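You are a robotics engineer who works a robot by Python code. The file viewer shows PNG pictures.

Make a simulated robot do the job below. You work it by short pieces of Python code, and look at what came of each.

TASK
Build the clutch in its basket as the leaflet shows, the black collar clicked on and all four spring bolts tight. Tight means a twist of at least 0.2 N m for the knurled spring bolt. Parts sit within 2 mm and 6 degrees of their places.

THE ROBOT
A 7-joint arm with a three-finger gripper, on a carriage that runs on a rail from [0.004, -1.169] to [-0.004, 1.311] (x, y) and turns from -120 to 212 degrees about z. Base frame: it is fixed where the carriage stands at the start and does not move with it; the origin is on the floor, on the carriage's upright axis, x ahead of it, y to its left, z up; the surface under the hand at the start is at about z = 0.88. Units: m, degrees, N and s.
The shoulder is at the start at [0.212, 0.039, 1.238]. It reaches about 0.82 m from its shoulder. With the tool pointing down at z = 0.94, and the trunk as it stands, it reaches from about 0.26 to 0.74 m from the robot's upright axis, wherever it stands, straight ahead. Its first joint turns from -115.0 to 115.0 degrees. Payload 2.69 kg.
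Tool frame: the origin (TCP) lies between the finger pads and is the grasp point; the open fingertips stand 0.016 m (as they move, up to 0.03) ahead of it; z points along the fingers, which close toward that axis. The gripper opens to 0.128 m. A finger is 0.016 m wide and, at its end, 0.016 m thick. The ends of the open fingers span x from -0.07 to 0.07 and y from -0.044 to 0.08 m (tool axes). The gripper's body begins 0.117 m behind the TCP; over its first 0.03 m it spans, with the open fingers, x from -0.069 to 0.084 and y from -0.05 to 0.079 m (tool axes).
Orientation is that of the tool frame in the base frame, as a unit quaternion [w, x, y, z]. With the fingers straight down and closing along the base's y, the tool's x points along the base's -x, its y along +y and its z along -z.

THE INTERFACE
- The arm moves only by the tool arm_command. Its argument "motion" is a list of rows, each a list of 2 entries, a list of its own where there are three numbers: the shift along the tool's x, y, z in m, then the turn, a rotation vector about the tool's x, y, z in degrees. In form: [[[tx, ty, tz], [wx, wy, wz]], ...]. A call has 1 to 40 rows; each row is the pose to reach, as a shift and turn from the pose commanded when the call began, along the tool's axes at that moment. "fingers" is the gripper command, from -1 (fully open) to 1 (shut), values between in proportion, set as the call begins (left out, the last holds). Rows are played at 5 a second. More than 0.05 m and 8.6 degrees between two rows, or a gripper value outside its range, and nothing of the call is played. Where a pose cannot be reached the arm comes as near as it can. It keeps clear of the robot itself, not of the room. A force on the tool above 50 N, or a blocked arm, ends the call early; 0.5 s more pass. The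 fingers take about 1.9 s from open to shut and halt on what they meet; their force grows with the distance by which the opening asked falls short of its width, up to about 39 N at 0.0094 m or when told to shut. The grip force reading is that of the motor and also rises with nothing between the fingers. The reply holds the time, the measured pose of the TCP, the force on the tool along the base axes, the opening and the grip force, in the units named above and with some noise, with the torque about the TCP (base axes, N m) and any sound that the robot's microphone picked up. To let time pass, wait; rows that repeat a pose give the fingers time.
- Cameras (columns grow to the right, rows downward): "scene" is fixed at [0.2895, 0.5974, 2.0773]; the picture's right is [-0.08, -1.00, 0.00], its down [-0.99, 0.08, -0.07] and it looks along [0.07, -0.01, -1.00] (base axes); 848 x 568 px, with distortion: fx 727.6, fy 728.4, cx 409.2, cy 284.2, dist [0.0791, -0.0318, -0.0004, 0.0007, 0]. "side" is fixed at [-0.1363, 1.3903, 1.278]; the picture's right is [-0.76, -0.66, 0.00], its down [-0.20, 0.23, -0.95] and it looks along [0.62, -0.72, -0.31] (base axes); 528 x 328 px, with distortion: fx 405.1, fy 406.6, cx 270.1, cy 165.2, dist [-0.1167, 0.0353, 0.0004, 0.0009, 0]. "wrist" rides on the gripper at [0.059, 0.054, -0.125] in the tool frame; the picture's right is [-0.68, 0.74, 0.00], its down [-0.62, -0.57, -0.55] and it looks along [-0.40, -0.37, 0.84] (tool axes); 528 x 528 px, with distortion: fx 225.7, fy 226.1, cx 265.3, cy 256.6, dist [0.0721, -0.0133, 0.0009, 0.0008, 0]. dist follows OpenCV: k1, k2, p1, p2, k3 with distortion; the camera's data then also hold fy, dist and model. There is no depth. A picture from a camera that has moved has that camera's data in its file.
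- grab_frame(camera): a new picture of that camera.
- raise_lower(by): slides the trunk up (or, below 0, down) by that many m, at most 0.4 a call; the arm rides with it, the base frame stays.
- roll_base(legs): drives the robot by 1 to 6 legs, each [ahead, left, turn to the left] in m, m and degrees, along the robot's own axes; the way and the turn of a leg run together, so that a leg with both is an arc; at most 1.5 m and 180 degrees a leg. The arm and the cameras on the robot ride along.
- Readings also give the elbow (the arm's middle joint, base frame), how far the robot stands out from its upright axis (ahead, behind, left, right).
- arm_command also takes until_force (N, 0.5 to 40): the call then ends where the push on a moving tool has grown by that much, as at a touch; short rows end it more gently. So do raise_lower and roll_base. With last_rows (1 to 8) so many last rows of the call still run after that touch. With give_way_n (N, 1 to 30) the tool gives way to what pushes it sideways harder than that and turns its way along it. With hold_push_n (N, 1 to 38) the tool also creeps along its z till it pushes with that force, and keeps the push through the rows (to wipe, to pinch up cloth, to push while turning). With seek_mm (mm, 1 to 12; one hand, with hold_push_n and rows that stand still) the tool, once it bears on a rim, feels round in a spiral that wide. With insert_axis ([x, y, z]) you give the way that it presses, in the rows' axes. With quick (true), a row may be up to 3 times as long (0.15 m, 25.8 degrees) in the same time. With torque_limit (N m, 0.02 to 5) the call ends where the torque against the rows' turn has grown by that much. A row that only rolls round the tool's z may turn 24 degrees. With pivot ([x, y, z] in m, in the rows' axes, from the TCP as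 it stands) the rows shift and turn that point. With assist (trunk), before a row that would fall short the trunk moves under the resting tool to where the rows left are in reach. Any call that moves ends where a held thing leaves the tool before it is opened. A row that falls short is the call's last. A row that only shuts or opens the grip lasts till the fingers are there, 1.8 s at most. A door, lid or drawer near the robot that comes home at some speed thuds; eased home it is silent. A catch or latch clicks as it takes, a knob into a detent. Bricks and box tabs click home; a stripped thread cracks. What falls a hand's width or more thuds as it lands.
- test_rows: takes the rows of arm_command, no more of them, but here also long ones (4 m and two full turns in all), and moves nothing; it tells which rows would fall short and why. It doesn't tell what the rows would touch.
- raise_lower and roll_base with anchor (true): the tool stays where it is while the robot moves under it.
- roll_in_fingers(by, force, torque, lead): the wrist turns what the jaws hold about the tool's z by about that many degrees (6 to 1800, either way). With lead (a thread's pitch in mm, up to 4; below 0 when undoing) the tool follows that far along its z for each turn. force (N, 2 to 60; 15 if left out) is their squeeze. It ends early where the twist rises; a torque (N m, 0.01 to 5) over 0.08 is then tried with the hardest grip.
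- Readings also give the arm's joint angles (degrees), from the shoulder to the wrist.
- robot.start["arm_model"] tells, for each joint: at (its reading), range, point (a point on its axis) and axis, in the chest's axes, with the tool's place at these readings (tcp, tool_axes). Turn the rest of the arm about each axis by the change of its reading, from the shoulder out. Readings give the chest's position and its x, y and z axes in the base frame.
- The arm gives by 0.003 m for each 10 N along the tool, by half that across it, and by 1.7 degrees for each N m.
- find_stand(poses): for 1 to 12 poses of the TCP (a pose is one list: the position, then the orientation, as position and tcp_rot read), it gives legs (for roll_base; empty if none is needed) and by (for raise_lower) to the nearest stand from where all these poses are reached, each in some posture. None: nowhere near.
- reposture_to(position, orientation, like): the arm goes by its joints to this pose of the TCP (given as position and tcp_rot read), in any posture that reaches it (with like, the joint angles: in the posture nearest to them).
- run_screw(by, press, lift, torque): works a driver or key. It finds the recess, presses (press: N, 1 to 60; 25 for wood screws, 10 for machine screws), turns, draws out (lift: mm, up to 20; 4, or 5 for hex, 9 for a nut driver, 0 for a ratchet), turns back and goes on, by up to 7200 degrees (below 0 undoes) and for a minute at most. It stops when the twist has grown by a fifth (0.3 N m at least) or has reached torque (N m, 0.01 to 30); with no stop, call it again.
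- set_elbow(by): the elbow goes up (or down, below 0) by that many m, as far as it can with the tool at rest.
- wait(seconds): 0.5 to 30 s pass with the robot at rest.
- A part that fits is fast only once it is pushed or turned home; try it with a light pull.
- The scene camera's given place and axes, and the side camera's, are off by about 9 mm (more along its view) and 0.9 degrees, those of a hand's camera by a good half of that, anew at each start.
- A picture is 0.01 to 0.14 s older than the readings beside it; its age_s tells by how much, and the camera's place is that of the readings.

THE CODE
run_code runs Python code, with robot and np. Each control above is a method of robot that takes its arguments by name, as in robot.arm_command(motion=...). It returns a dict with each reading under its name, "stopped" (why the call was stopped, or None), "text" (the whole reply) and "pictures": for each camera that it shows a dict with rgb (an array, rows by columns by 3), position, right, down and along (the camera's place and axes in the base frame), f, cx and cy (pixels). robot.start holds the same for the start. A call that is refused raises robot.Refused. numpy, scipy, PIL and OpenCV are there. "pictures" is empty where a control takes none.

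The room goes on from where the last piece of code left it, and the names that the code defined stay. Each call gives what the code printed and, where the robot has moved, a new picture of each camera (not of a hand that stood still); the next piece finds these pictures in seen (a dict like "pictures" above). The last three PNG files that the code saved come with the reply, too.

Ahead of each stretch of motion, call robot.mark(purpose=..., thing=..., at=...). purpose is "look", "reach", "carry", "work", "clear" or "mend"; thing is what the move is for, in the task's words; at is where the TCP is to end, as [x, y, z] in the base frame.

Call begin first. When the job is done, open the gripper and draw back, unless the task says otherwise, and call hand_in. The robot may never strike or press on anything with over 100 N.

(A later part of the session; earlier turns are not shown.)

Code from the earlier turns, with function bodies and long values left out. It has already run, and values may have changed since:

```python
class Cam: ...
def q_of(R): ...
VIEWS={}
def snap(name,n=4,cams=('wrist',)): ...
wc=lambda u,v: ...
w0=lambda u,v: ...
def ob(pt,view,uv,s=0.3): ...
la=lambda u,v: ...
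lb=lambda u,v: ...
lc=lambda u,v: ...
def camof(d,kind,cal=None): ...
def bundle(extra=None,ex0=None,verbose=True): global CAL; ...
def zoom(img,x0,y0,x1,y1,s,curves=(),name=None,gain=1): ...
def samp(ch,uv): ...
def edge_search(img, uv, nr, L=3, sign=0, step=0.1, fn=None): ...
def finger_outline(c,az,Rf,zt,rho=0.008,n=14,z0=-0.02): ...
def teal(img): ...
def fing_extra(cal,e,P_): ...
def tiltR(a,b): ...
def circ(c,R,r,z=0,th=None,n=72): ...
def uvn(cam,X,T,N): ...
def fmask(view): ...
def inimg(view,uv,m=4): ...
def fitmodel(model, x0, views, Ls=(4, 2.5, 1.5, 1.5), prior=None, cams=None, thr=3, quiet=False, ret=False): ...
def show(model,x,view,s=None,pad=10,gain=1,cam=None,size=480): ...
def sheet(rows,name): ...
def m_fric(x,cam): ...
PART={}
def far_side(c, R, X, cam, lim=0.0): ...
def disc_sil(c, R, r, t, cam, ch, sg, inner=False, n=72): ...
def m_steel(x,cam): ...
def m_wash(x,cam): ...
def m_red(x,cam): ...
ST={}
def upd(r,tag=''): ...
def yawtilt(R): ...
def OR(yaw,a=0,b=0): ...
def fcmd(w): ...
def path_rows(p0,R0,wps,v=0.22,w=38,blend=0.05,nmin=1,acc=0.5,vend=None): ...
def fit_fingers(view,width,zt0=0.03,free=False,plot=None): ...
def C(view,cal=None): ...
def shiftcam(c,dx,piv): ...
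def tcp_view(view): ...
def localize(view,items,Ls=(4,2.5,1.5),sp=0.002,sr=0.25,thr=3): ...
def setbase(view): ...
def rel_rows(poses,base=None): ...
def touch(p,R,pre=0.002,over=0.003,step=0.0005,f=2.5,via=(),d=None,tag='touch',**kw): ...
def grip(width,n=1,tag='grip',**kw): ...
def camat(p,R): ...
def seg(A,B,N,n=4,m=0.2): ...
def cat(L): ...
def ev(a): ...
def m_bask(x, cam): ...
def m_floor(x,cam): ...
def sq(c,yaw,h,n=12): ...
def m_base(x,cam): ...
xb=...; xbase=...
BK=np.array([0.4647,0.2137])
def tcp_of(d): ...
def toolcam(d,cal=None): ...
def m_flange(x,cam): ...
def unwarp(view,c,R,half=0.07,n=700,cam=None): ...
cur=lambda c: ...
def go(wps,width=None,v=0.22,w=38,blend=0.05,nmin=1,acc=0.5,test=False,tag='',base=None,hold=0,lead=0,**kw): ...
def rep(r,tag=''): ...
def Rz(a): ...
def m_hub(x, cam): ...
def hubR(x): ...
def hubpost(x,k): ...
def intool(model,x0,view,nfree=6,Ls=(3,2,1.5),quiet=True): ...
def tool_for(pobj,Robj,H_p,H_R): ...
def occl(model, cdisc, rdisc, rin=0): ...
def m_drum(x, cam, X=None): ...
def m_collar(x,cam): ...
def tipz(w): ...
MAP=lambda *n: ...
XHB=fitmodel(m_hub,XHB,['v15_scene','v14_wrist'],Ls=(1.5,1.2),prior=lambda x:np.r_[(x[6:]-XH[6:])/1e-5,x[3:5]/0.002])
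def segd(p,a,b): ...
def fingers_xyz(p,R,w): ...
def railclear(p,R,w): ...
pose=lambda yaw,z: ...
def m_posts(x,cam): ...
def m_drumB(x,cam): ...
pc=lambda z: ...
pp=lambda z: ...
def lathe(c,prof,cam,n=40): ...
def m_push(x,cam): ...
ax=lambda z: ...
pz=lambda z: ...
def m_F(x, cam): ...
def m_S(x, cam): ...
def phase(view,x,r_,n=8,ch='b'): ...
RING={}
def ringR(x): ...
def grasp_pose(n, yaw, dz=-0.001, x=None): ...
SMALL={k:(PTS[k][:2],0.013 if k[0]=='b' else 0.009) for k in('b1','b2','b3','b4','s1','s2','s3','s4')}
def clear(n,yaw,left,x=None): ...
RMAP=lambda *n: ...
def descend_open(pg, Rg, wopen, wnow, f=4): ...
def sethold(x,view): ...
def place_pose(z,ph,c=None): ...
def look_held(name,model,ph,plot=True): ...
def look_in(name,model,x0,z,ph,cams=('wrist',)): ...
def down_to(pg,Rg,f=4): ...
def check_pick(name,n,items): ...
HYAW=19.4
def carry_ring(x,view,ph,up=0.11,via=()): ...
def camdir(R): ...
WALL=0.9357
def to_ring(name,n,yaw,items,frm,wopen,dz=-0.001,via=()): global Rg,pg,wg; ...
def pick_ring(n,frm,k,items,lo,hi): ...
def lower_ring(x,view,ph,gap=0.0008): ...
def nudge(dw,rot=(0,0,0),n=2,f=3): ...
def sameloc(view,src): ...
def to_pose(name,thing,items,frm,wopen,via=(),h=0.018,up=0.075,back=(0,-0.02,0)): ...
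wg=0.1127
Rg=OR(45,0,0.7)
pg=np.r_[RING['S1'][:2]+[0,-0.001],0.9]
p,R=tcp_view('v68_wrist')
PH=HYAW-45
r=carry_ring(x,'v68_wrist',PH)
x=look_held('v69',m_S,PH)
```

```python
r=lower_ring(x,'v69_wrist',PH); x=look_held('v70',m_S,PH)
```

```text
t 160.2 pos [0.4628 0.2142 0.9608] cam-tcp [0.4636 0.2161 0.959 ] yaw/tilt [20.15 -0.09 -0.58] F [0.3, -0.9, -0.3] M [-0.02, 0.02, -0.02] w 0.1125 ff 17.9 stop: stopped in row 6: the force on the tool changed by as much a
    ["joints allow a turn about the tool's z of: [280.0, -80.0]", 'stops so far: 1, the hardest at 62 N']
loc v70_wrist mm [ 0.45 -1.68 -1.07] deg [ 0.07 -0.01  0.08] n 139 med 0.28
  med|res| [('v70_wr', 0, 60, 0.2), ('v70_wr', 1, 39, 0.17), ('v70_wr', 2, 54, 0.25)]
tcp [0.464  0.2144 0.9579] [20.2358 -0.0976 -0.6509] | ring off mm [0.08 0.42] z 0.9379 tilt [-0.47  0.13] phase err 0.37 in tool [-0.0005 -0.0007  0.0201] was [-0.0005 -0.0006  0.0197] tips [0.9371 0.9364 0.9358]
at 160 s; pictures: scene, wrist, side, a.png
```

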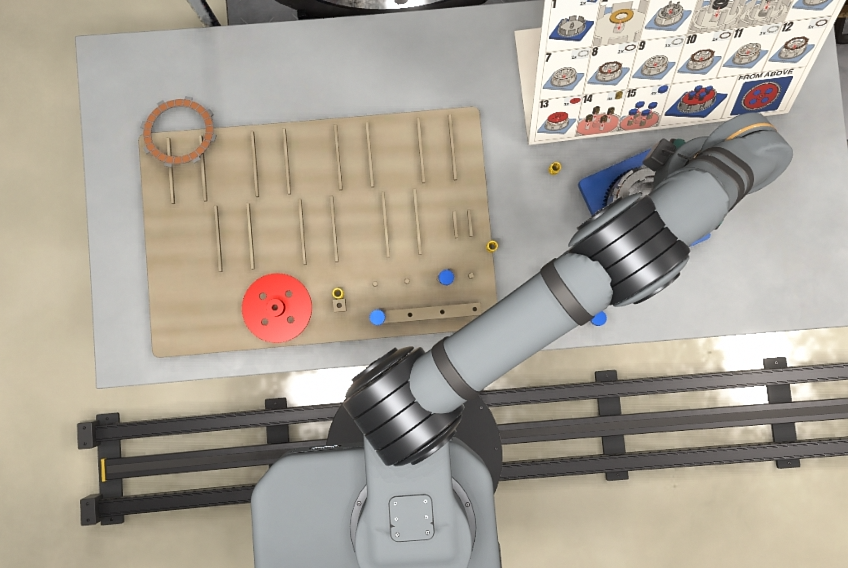

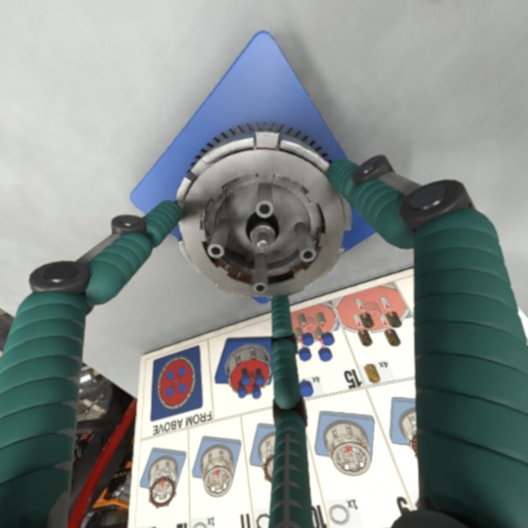

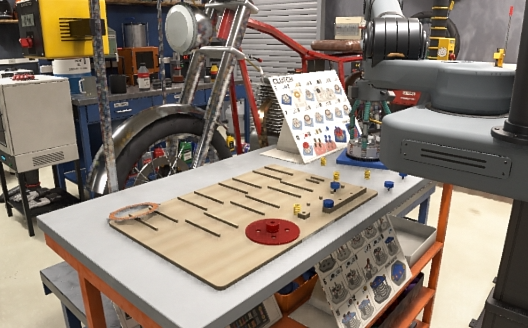

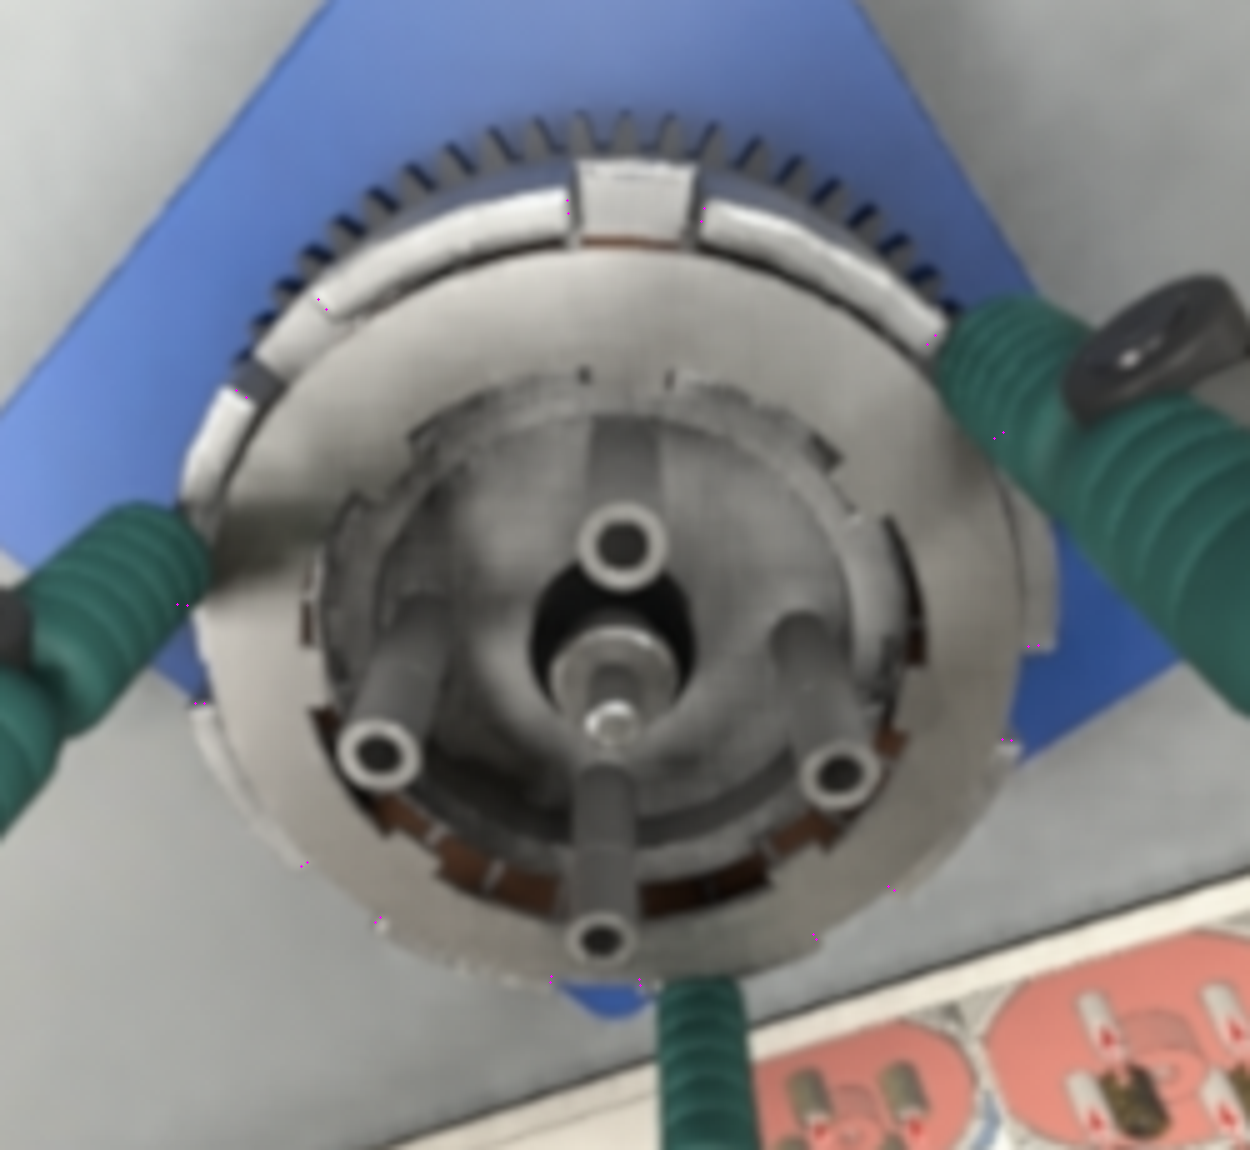

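```python
for v in ['v69_wrist','v70_wrist']:
    p,R=tcp_view(v); x0=np.r_[p+R@np.array([-0.0002,-0.0002,0.019]),0,0,np.radians(PH),RING['S3'][6:]]
    x2=intool(m_S,x0,v,quiet=False,Ls=(2.5,1.5,1.2)); print(np.round((x2[:2]-BK)*1000,2),x2[2],np.degrees(x2[3:6]),R.T@(x2[:3]-p))
v='v68_wrist'; p,R=tcp_view(v); x2=intool(m_S,np.r_[RING['S1'][:6],RING['S3'][6:]],v,quiet=False); print(R.T@(x2[:3]-p))
```

```text
med|res| [('v69_wr', 0, 61, 0.11), ('v69_wr', 1, 40, 0.28), ('v69_wr', 2, 56, 0.17)]
[ 0.39 -1.07] 0.947017877041414 [ -0.2905   0.1791 -25.8363] [-0.0002 -0.0003  0.0189]
  med|res| [('v70_wr', 0, 61, 0.2), ('v70_wr', 1, 39, 0.2), ('v70_wr', 2, 55, 0.22)]
[-0.31  0.62] 0.9389022288423097 [ -0.1463  -0.0302 -25.3303] [-0.0002 -0.0004  0.019 ]
  med|res| [('v68_wr', 0, 61, 0.1), ('v68_wr', 1, 39, 0.09), ('v68_wr', 2, 56, 0.1)]
[ 0.0002 -0.      0.0178]
at 160 s; pictures: none, as the robot has not moved
```

```python
print(XHB); print(BK)
xh=fitmodel(m_posts,XHB,['v70_wrist','v69_wrist','v65_wrist','v57_wrist'],Ls=(2,1.5,1.2),prior=lambda x:(x[6:]-XHB[6:])/1e-5,quiet=False); print((xh-XHB)[:3]*1000,np.degrees((xh-XHB)[3:6]))
```

```text
[0.4647 0.2138 0.9111 0.0001 0.0028 0.3396 0.056  0.0294 0.0475 0.0029 0.0076 0.0068]
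[0.4647 0.2137]
  med|res| [('v70_wr', 0, 48, 0.1), ('v69_wr', 0, 48, 0.1), ('v65_wr', 0, 48, 0.1), ('v57_wr', 0, 48, 0.1)]
[ 0.1471  0.0598 -0.6953] [-0.067  -0.2419 -0.1695]
at 160 s; pictures: none, as the robot has not moved
```

```python
robot.mark(purpose='clear',thing='steel plate',at=ST['p'].tolist()); r=grip(0.124); xin=look_in('v71',m_S,RING['S3'],0.926,PH)
```

```text
grip t 161.0 pos [0.4628 0.2142 0.9607] cam-tcp [0.4636 0.216  0.959 ] yaw/tilt [20.13 -0.08 -0.59] F [0.9, 0.6, 0.4] M [-0.03, 0.01, 0.01] w 0.1233 ff 0.0 stop: 
    ['mean force: [0.05, 0.17, 0.37]', "joints allow a turn about the tool's z of: [280.0, -80.0]", 'stops so far: 1, the hardest at 62 N']
loc v71_wrist mm [ 0.44 -1.69 -1.25] deg [0.04 0.05 0.07] n 229 med 0.3
  med|res| []
ring off mm [1903.48 -847.72] z -3.2291 tilt [-0.72  0.35] phase err -87.98
at 161 s; pictures: scene, wrist, side, a.png
```

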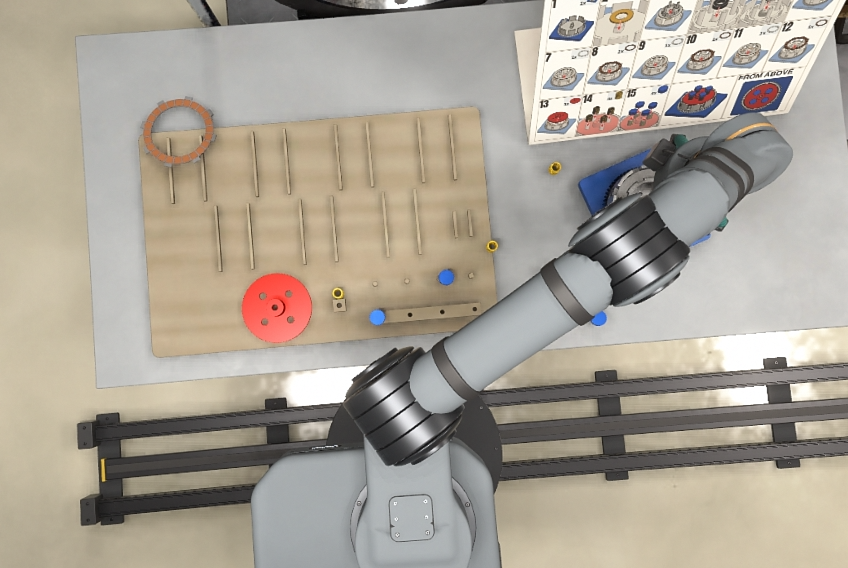

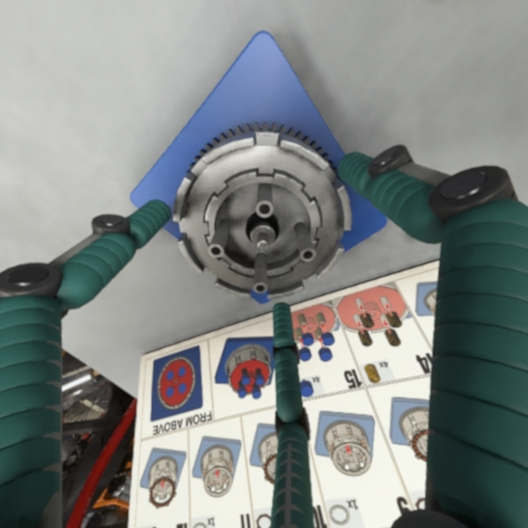

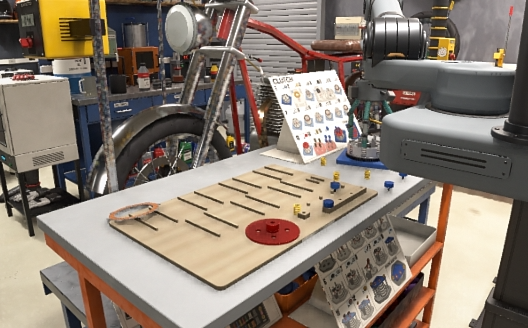

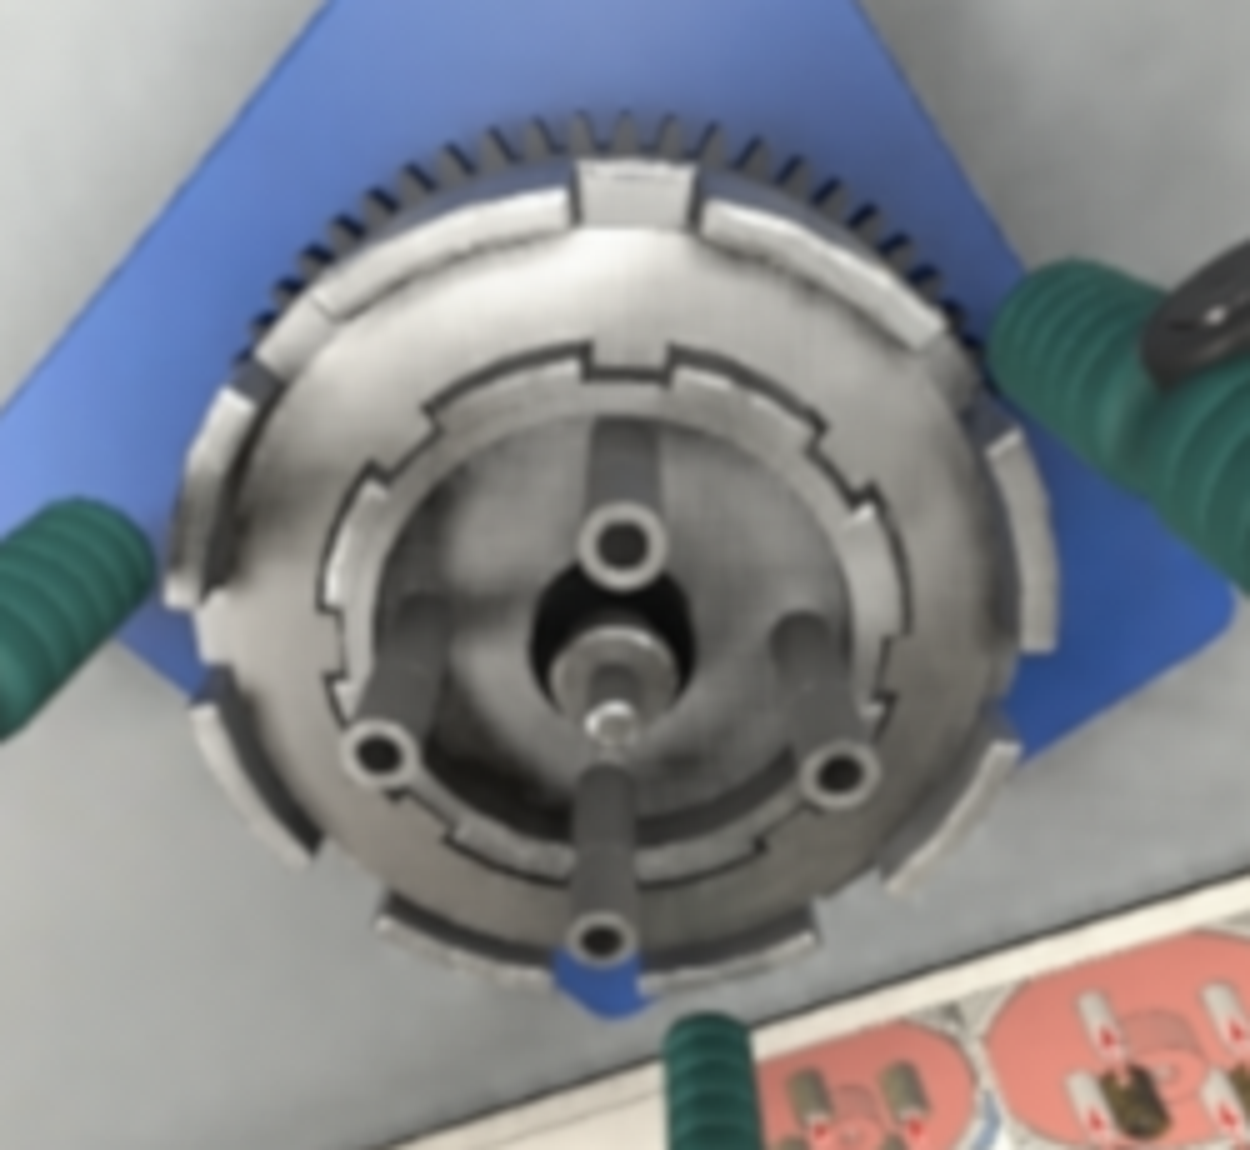

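```python
def fit_in(view,model,x0,z,ph,Ls=(2,1.5,1.2,1.2),hid=((WALL,0.0575,1.0),)):
    def mm(x,cam):
        out=[]
        for m in model(x,cam):
            X=m[0]; ok=np.ones(len(X),bool)
            for zt,lo,hi in hid:
                t=(zt-X[:,2])/(cam.p[2]-X[:,2]); Y=X+(cam.p-X)*t[:,None]; rr=np.hypot(*(Y[:,:2]-BK).T); ok&=(t<0)|(rr<lo)|(rr>hi)
            out.append(tuple(m[:5])+(ok,))
        return out
    xi=np.r_[BK,z,0,0,np.radians(ph),x0[6:]]
    x=fitmodel(mm,xi,[view] if isinstance(view,str) else view,Ls=Ls,prior=lambda x:np.r_[(x[6:]-xi[6:])/1e-5,(x[:3]-xi[:3])/0.005,(x[3:6]-xi[3:6])/0.1],quiet=False)
    print('ring off mm',np.round((x[:2]-BK)*1000,2),'z',round(x[2],4),'tilt',np.round(np.degrees(x[3:5]),2),'phase err',round(np.degrees(x[5])-ph,2)); return x,mm
def m_S2(x,cam):
    m=m_S(x,cam); return [m[0],m[1][:3]+('lum',1),m[2][:3]+('lum',-1)]
for z in (0.924,0.926,0.928,0.930):
    xin,mm=fit_in('v71_wrist',m_S2,RING['S3'],z,PH)
xin,mm=fit_in('v71_wrist',m_S2,RING['S3'],0.926,PH)
c=C('v71_wrist'); zoom(VIEWS['v71_wrist']['rgb'],165,120,365,315,6,[c.proj(m[0][m[5]]) for m in mm(xin,c)],name='a.png');
```

```text
med|res| [('v71_wr', 0, 54, 0.17), ('v71_wr', 1, 38, 0.11), ('v71_wr', 2, 43, 0.24)]
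ring off mm [-0.53  0.74] z 0.9281 tilt [-1.51  1.8 ] phase err -0.0
  med|res| [('v71_wr', 0, 54, 0.2), ('v71_wr', 1, 39, 0.11), ('v71_wr', 2, 40, 0.21)]
ring off mm [-0.56  0.76] z 0.9282 tilt [-1.92  2.02] phase err -0.02
  med|res| [('v71_wr', 0, 54, 0.22), ('v71_wr', 1, 39, 0.11), ('v71_wr', 2, 40, 0.2)]
ring off mm [-0.57  0.76] z 0.9282 tilt [-1.92  2.01] phase err -0.01
  med|res| [('v71_wr', 0, 53, 0.18), ('v71_wr', 1, 39, 0.11), ('v71_wr', 2, 40, 0.18)]
ring off mm [-0.58  0.77] z 0.9282 tilt [-1.95  1.98] phase err -0.01
  med|res| [('v71_wr', 0, 54, 0.2), ('v71_wr', 1, 39, 0.11), ('v71_wr', 2, 40, 0.21)]
ring off mm [-0.56  0.76] z 0.9282 tilt [-1.92  2.02] phase err -0.02
at 161 s; pictures: a.png
```

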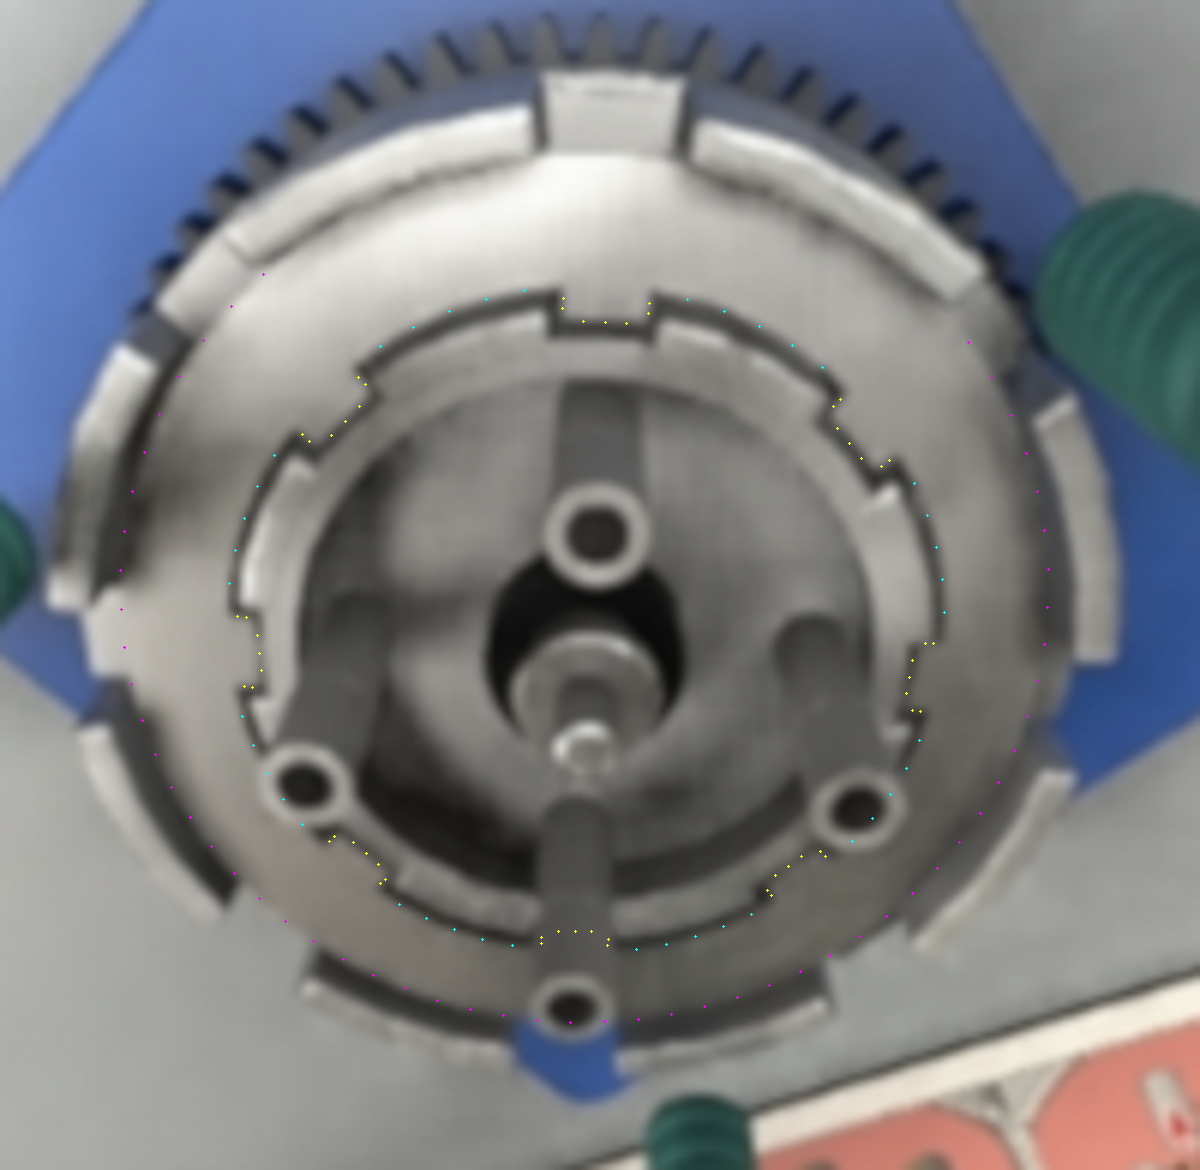

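```python
setbase('v71_wrist'); wg=0.076; Rg=OR(-19); pg=np.r_[BK,0.9306+tipz(wg)]
robot.mark(purpose='mend',thing='steel plate',at=pg.tolist())
p0=ST['p'].copy(); R0=ST['R'].copy()
r=robot.arm_command(motion=rel_rows([(np.r_[BK,p0[2]+0.007],OR(16)),(np.r_[BK,p0[2]+0.014],OR(9))])); upd(r); rep(r)
b=(np.r_[BK,p0[2]+0.014],OR(9))
rows=rel_rows([(np.r_[BK,p0[2]+0.015],OR(2)),(np.r_[BK,p0[2]+0.015],OR(-5)),(np.r_[BK,p0[2]+0.014],OR(-12)),(np.r_[BK,p0[2]+0.012],OR(-17)),(pg+[0,0,0.008],Rg)],base=b)
r=robot.arm_command(motion=rows,fingers=fcmd(wg)); upd(r); rep(r)
snap('v72',8,('wrist',)); localize('v72_wrist',[(m_bask,xb),(m_base,xbase),(m_posts,XHB)]); p,R=tcp_view('v72_wrist'); print(p-pg,yawtilt(R),[np.round(a,4).tolist() for a in fingers_xyz(p,R,r['width'])])
xin,mm=fit_in('v72_wrist',m_S2,RING['S3'],0.928,PH)
c=C('v72_wrist'); zoom(VIEWS['v72_wrist']['rgb'],165,120,365,315,6,[c.proj(m[0][m[5]]) for m in mm(xin,c)],name='a.png');
```

```text
t 161.8 pos [0.4643 0.2136 0.9739] cam-tcp [0.4636 0.2144 0.9739] yaw/tilt [ 8.65 -0.01 -0.04] F [-0.3, 0.1, 0.4] M [0.02, 0.0, -0.01] w 0.1233 ff 0.1 stop: 
    ["joints allow a turn about the tool's z of: [270.0, -90.0]", 'stops so far: 1, the hardest at 62 N']
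 t 163.3 pos [0.4637 0.2138 0.9708] cam-tcp [0.4646 0.2135 0.9677] yaw/tilt [-19.1    0.    -0.07] F [-0.4, -0.9, -0.2] M [0.02, -0.05, 0.01] w 0.0758 ff 0.1 stop: 
    ["joints allow a turn about the tool's z of: [240.0, -120.0]", 'stops so far: 1, the hardest at 62 N']
loc v72_wrist mm [ 0.32 -0.33 -0.41] deg [ 0.18 -0.02  0.04] n 203 med 0.31
[ 0.0002 -0.0005  0.0078] [-19.0542  -0.0168  -0.2404] [[0.4799, 0.2567, 0.9386], [0.495, 0.1786, 0.9383], [0.4198, 0.2046, 0.9384]]
  med|res| [('v72_wr', 0, 31, 0.1), ('v72_wr', 1, 32, 0.1), ('v72_wr', 2, 22, 0.1)]
ring off mm [-0.79  0.99] z 0.9289 tilt [-1.95  2.12] phase err 0.07
at 163 s; pictures: scene, wrist, side, a.png
```

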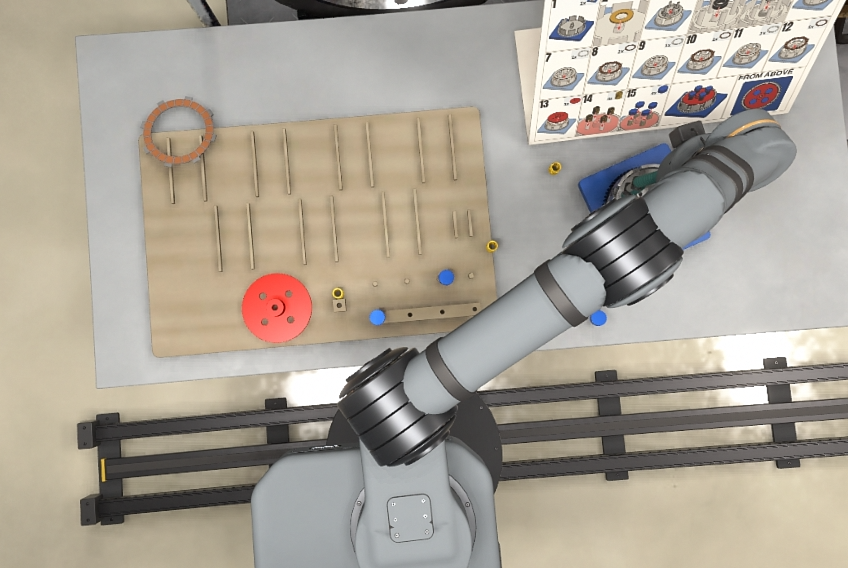

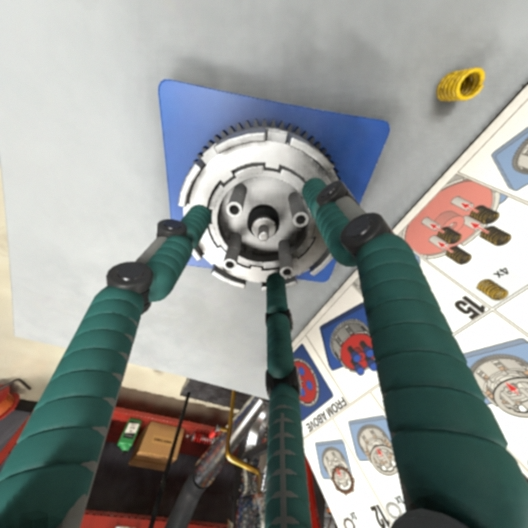

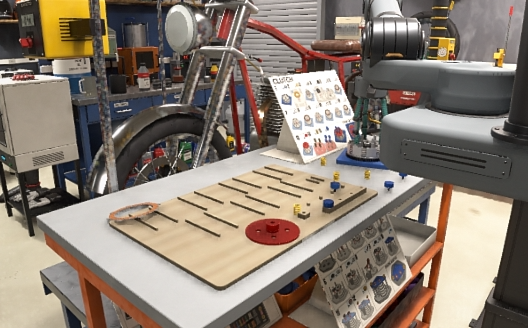

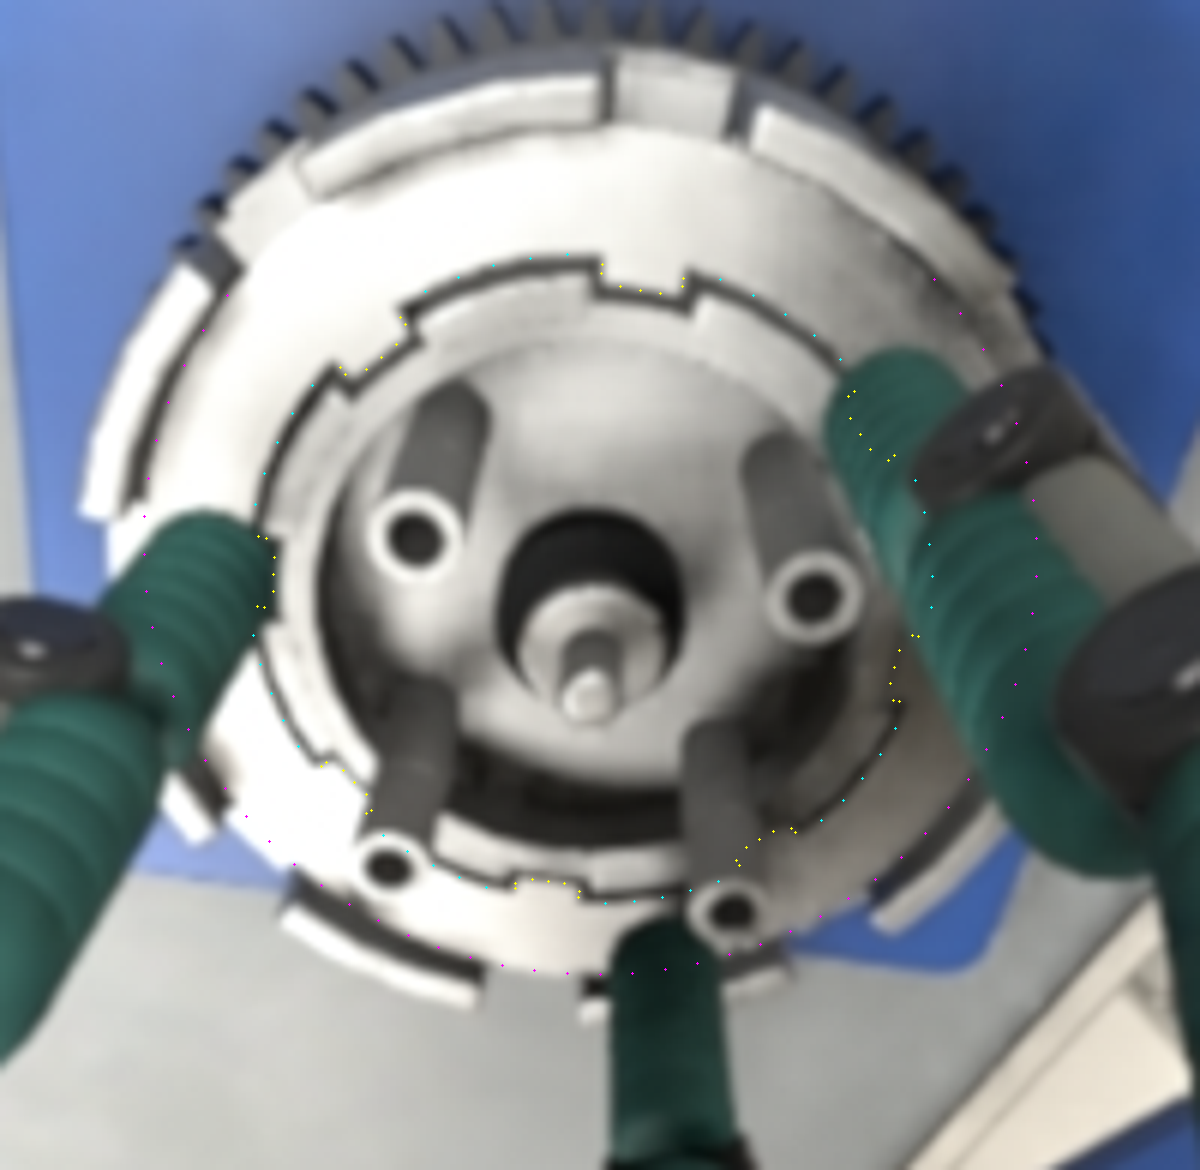

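```python
setbase('v72_wrist'); ud=ev(np.radians(-49)); r=touch(pg-ud*0.0005,Rg,pre=0.0025,over=0.003,step=0.0006,f=2.5)
snap('v73',8,('wrist',)); localize('v73_wrist',[(m_bask,xb),(m_base,xbase),(m_posts,XHB)]); p,R=tcp_view('v73_wrist'); print(p-pg,yawtilt(R),[np.round(a,4).tolist() for a in fingers_xyz(p,R,r['width'])])
xin,mm=fit_in('v73_wrist',m_S2,RING['S3'],0.928,PH)
c=C('v73_wrist'); zoom(VIEWS['v73_wrist']['rgb'],165,120,365,315,6,[c.proj(m[0][m[5]]) for m in mm(xin,c)],name='a.png');
```

```text
touch t 165.7 pos [0.4633 0.2154 0.9626] cam-tcp [0.4632 0.2157 0.9619] yaw/tilt [-19.01  -0.02   0.06] F [0.2, -0.2, 2.0] M [-0.09, -0.06, 0.0] w 0.0758 ff 0.0 stop: stopped in row 10: the force on the tool changed by as much 
    ["joints allow a turn about the tool's z of: [240.0, -120.0]", 'stops so far: 1, the hardest at 62 N']
    past nominal mm -2.4  lateral [-1.1  1.6  0. ]
loc v73_wrist mm [ 1.41 -1.58 -2.28] deg [ 0.19 -0.08  0.07] n 203 med 0.32
[-0.0001  0.0004  0.0001] [-18.9448  -0.1024  -0.1327] [[0.4796, 0.2576, 0.9308], [0.4948, 0.1795, 0.9307], [0.4196, 0.2054, 0.9306]]
  med|res| [('v73_wr', 0, 30, 0.2), ('v73_wr', 1, 29, 0.1), ('v73_wr', 2, 20, 0.11)]
ring off mm [-0.81  1.09] z 0.9301 tilt [-0.89  0.7 ] phase err 0.13
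at 166 s; pictures: scene, wrist, side, a.png
```

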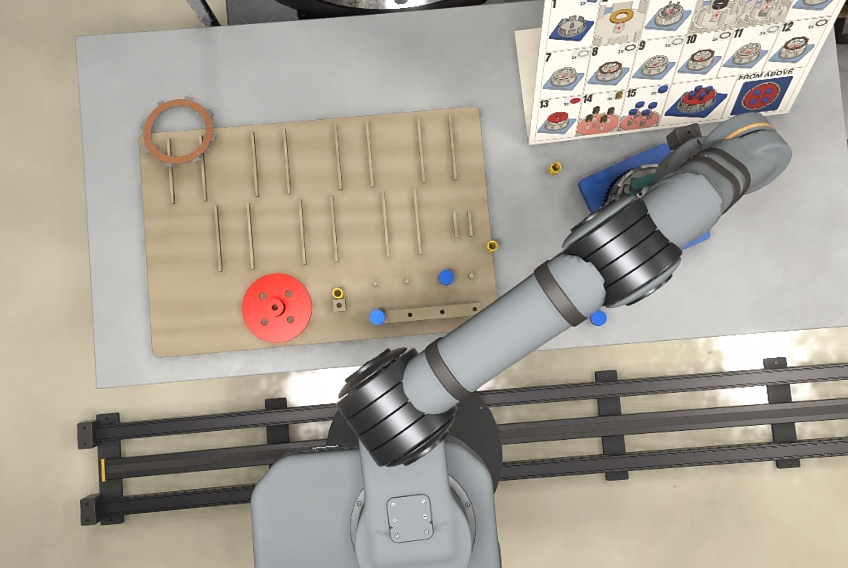

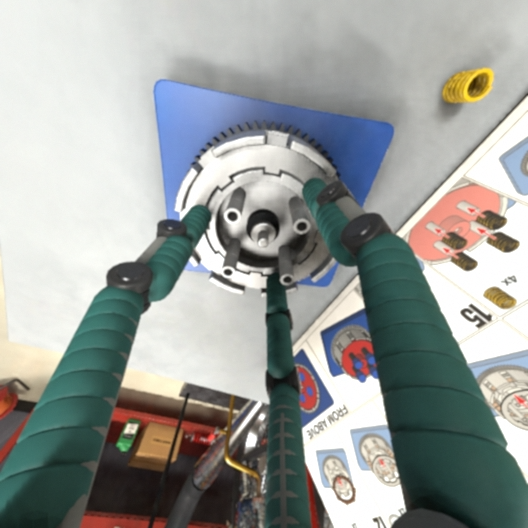

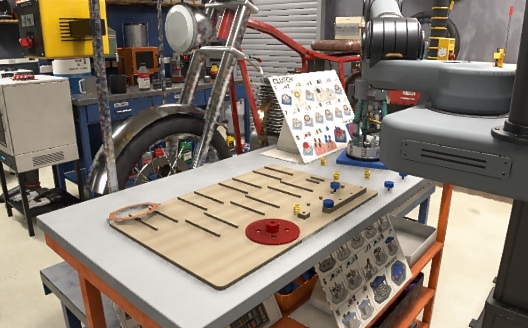

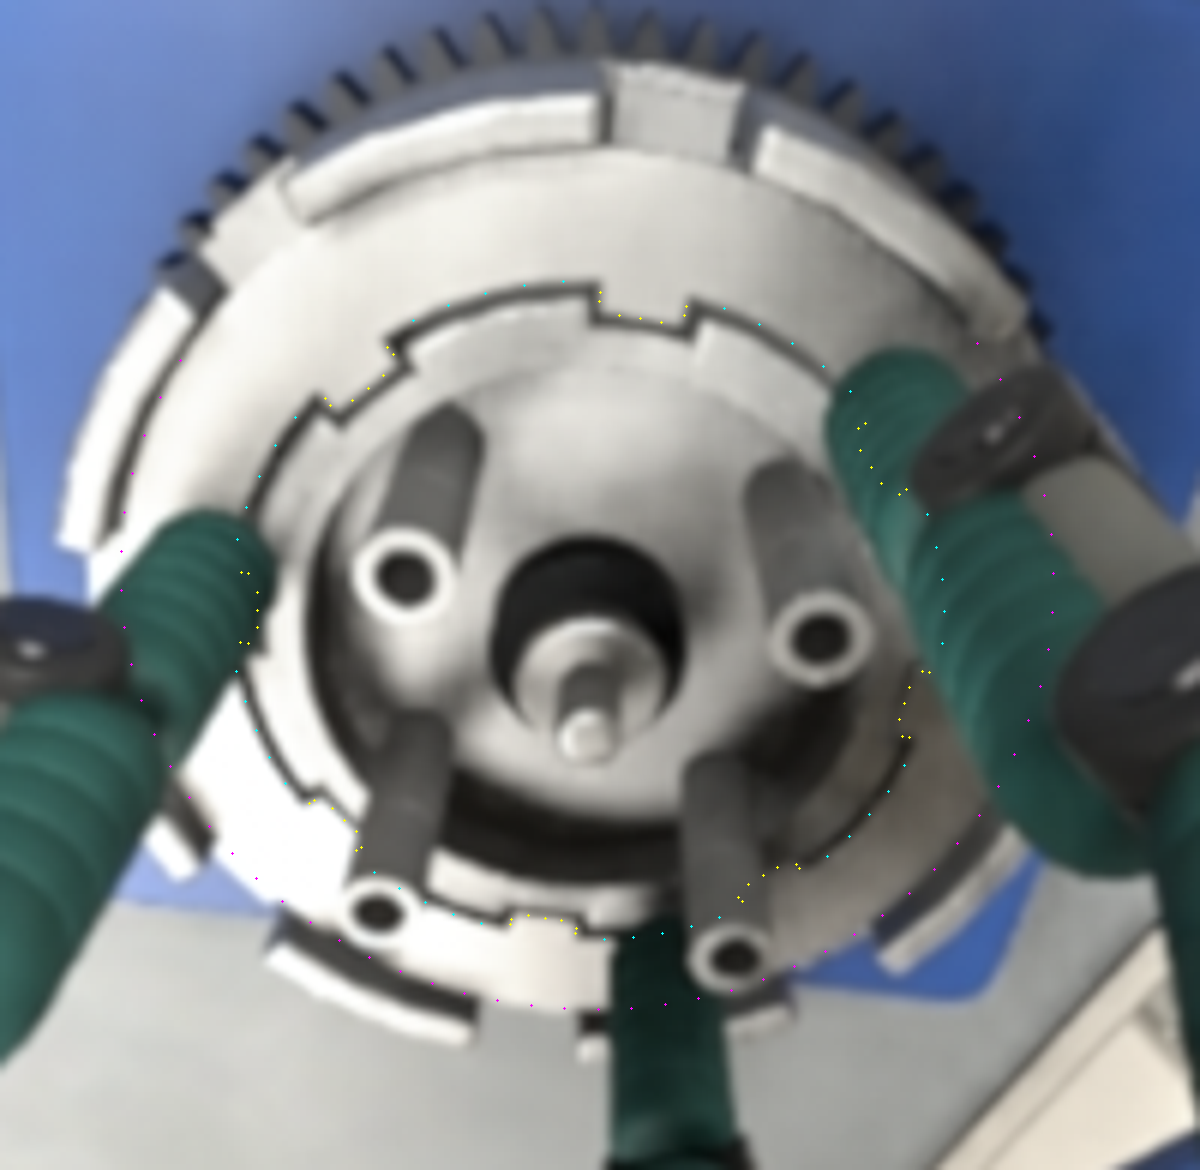

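```python
setbase('v73_wrist'); ud=ev(np.radians(-52)); p0=ST['p'].copy(); R0=ST['R'].copy()
rows=rel_rows([(p0+ud*s+[0,0,-dz],R0) for s,dz in[(0.0004,0.0004),(0.0008,0.0005),(0.0012,0.0006),(0.0015,0.0007),(0.0017,0.0008)]])
r=robot.arm_command(motion=rows,until_force=8); upd(r); rep(r)
snap('v74',8,('wrist',)); localize('v74_wrist',[(m_bask,xb),(m_base,xbase),(m_posts,XHB)]); p,R=tcp_view('v74_wrist'); print(p-pg,yawtilt(R),[np.round(a,4).tolist() for a in fingers_xyz(p,R,r['width'])])
xin,mm=fit_in('v74_wrist',m_S2,RING['S3'],0.927,PH)
c=C('v74_wrist'); zoom(VIEWS['v74_wrist']['rgb'],165,120,365,315,6,[c.proj(m[0][m[5]]) for m in mm(xin,c)],name='a.png');
```

```text
t 167.1 pos [0.4639 0.215  0.9614] cam-tcp [0.4653 0.2148 0.961 ] yaw/tilt [-18.98  -0.05  -0.07] F [0.6, -0.8, -0.1] M [0.02, 0.02, -0.01] w 0.0758 ff 0.0 stop: 
    ["joints allow a turn about the tool's z of: [240.0, -120.0]", 'stops so far: 1, the hardest at 62 N']
loc v74_wrist mm [-0.06 -1.36 -2.46] deg [ 0.13 -0.01  0.07] n 203 med 0.35
[ 0.0006 -0.0003 -0.0009] [-18.9128  -0.0579  -0.1968] [[0.4802, 0.2569, 0.9299], [0.4955, 0.1789, 0.9296], [0.4203, 0.2047, 0.9296]]
  med|res| [('v74_wr', 0, 36, 0.2), ('v74_wr', 1, 22, 0.2), ('v74_wr', 2, 19, 0.11)]
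ring off mm [-0.31  0.8 ] z 0.9266 tilt [ 0.13 -0.34] phase err 0.25
at 167 s; pictures: scene, wrist, side, a.png
```

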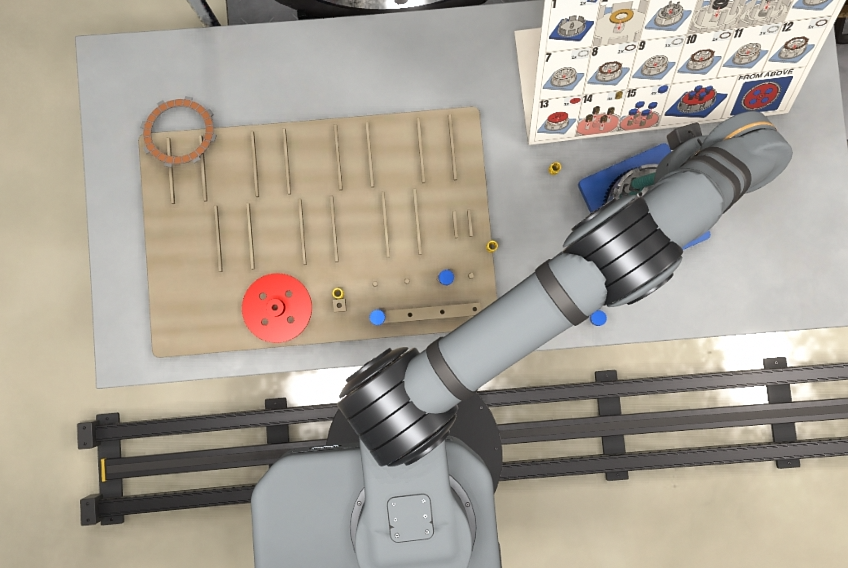

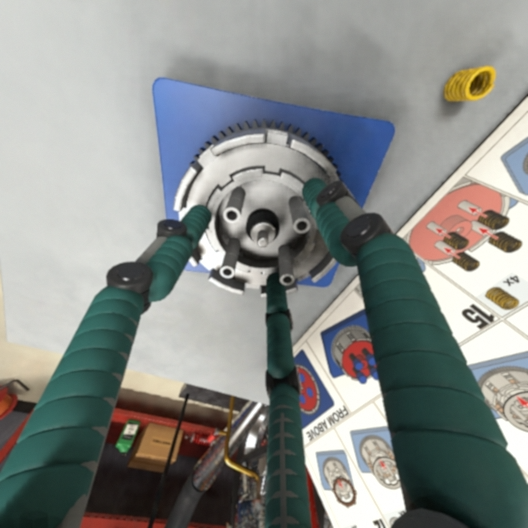

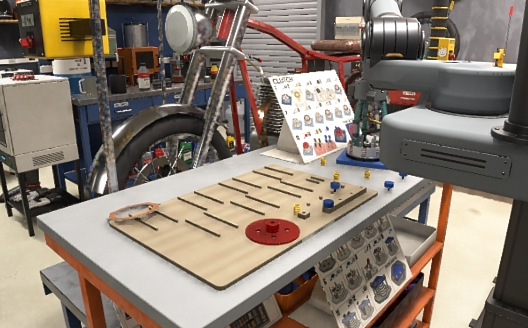

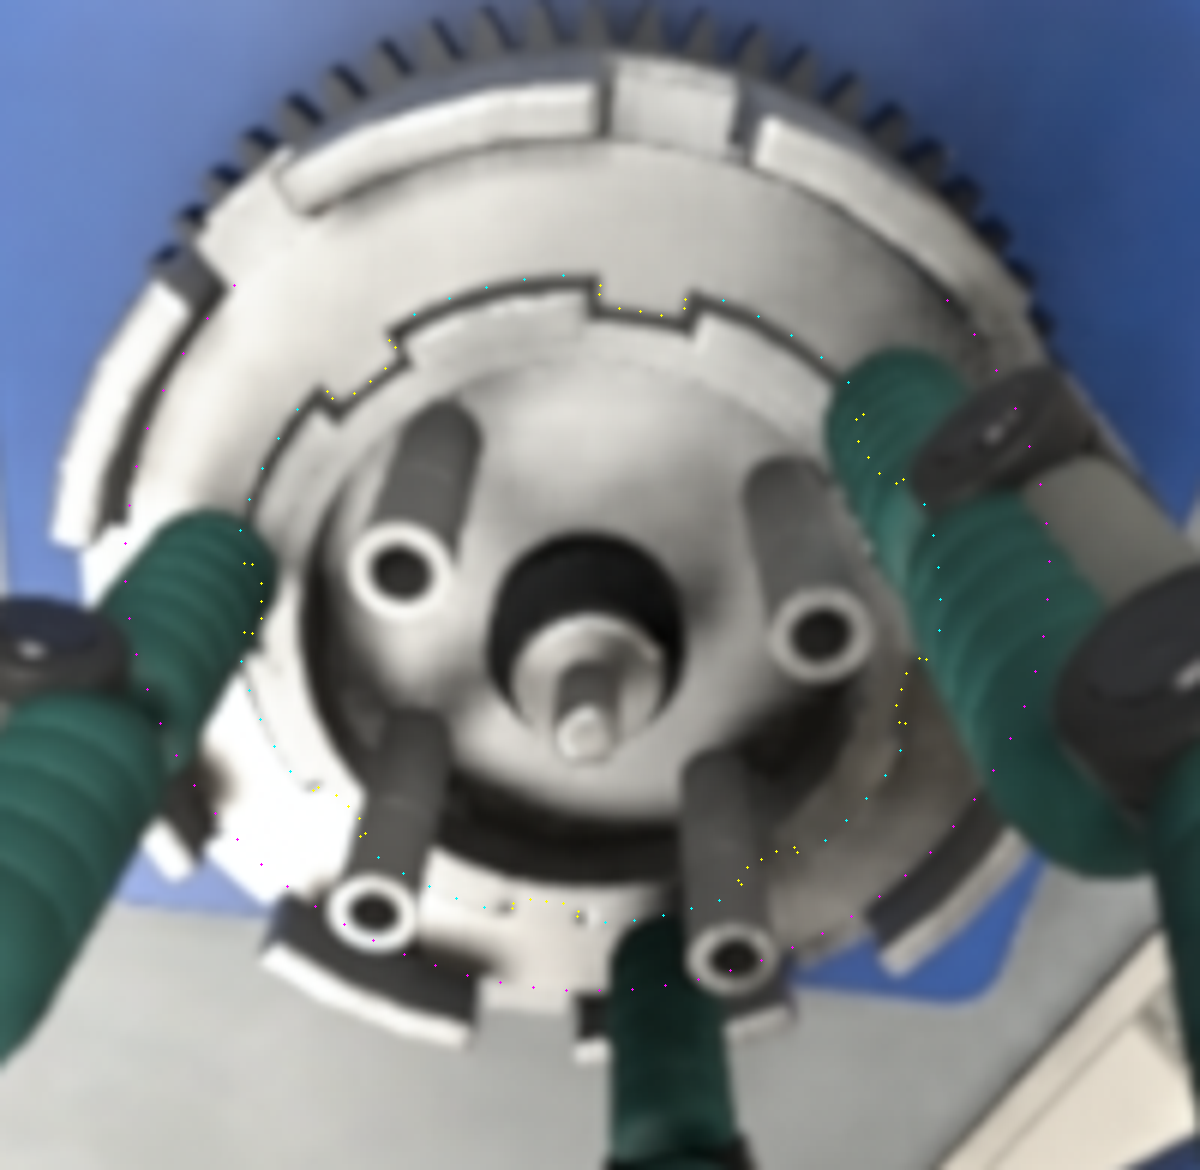

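```python
P7=lambda p,R:np.r_[p,q_of(R)].tolist()
x=intool(m_F,RING['F1'],'v67_wrist'); print((x-RING['F1'])[:3]*1000,np.degrees(x[3:6]))
for yaw in [-61.5,-46.5,-31.5,-16.5,-1.5,13.5,28.5,43.5]:
    p,R,w=grasp_pose('F1',yaw)
    print(yaw,np.round(p,4),'clear',railclear(p,R,0.1235),railclear(p,R,w),[np.round(f,4).tolist() for f in fingers_xyz(p,R,w)])
for yaw in (-16.5,43.5):
    p,R,w=grasp_pose('F1',yaw); u=-R[:,2]
    print(robot.find_stand(poses=[P7(p,R),P7(p+u*0.05,R),P7(p+[-0.02,-0.02,0.1],R)])['text'])
print(SMALL); print(PART['red'])
```

```text
[ 0.6264 -0.1993 -0.3246] [  9.9323   1.1784 -16.5738]
-61.5 [0.66   0.9594 0.9053] clear [65.8 23.6 12.6] [62.3 20.5 10.9] [[0.7141, 0.9907, 0.8749], [0.6549, 0.8924, 0.8872], [0.6005, 0.9939, 0.8947]]
-46.5 [0.6531 0.9587 0.9065] clear [55.  27.8 -4.6] [51.6 24.7 -5.6] [[0.6972, 1.004, 0.8776], [0.6651, 0.8935, 0.8854], [0.5867, 0.9773, 0.8975]]
-31.5 [0.6585 0.9542 0.9057] clear [52.1 42.8  6.1] [48.8 39.8  6.2] [[0.6892, 1.0105, 0.8788], [0.6864, 0.8953, 0.8817], [0.5894, 0.9557, 0.8974]]
-16.5 [0.6577 0.9612 0.9057] clear [52.4 49.3 13.2] [49.1 46.4 13.9] [[0.6728, 1.0246, 0.8814], [0.6995, 0.9124, 0.879], [0.5905, 0.9454, 0.8974]]
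-1.5 [0.6534 0.9558 0.9065] clear [42.6 55.2 -9.3] [39.3 52.1 -7.8] [[0.6516, 1.0219, 0.8852], [0.7059, 0.9205, 0.8777], [0.5924, 0.9237, 0.8976]]
13.5 [0.6603 0.9565 0.9053] clear [40.8 70.7  2.4] [37.6 67.5  0.3] [[0.6414, 1.0209, 0.887], [0.7198, 0.9371, 0.875], [0.6093, 0.9103, 0.8949]]
28.5 [0.6549 0.9609 0.9062] clear [38.8 67.8  9.4] [36.  64.4  6.8] [[0.62, 1.0191, 0.8908], [0.717, 0.9587, 0.875], [0.6173, 0.9038, 0.8936]]
43.5 [0.6556 0.9539 0.9062] clear [21.3 65.4 23.9] [18.9 62.  21. ] [[0.6069, 1.0019, 0.8934], [0.7159, 0.969, 0.875], [0.6337, 0.8897, 0.891]]
legs: [[0.0002, 0.3008, 0.0]]
by: 0.0
legs: [[0.0002, 0.3008, 0.0]]
by: 0.0
{'b1': (array([0.3246, 0.6576]), 0.013), 'b2': (array([0.3792, 0.543 ]), 0.013), 'b3': (array([0.2861, 0.422 ]), 0.013), 'b4': (array([0.295, 0.307]), 0.013), 's1': (array([0.3684, 0.7177]), 0.009), 's2': (array([0.423 , 0.4657]), 0.009), 's3': (array([0.3765, 0.3725]), 0.009), 's4': (array([0.5427, 0.3507]), 0.009), 'red': (array([0.3538, 0.8187]), 0.0565), 'blk': (array([0.3492, 0.7176]), 0.014)}
[0.3538 0.8187 0.8897 0.0017 0.0063 0.0562 0.0022]
at 167 s; pictures: scene, wrist, side
```

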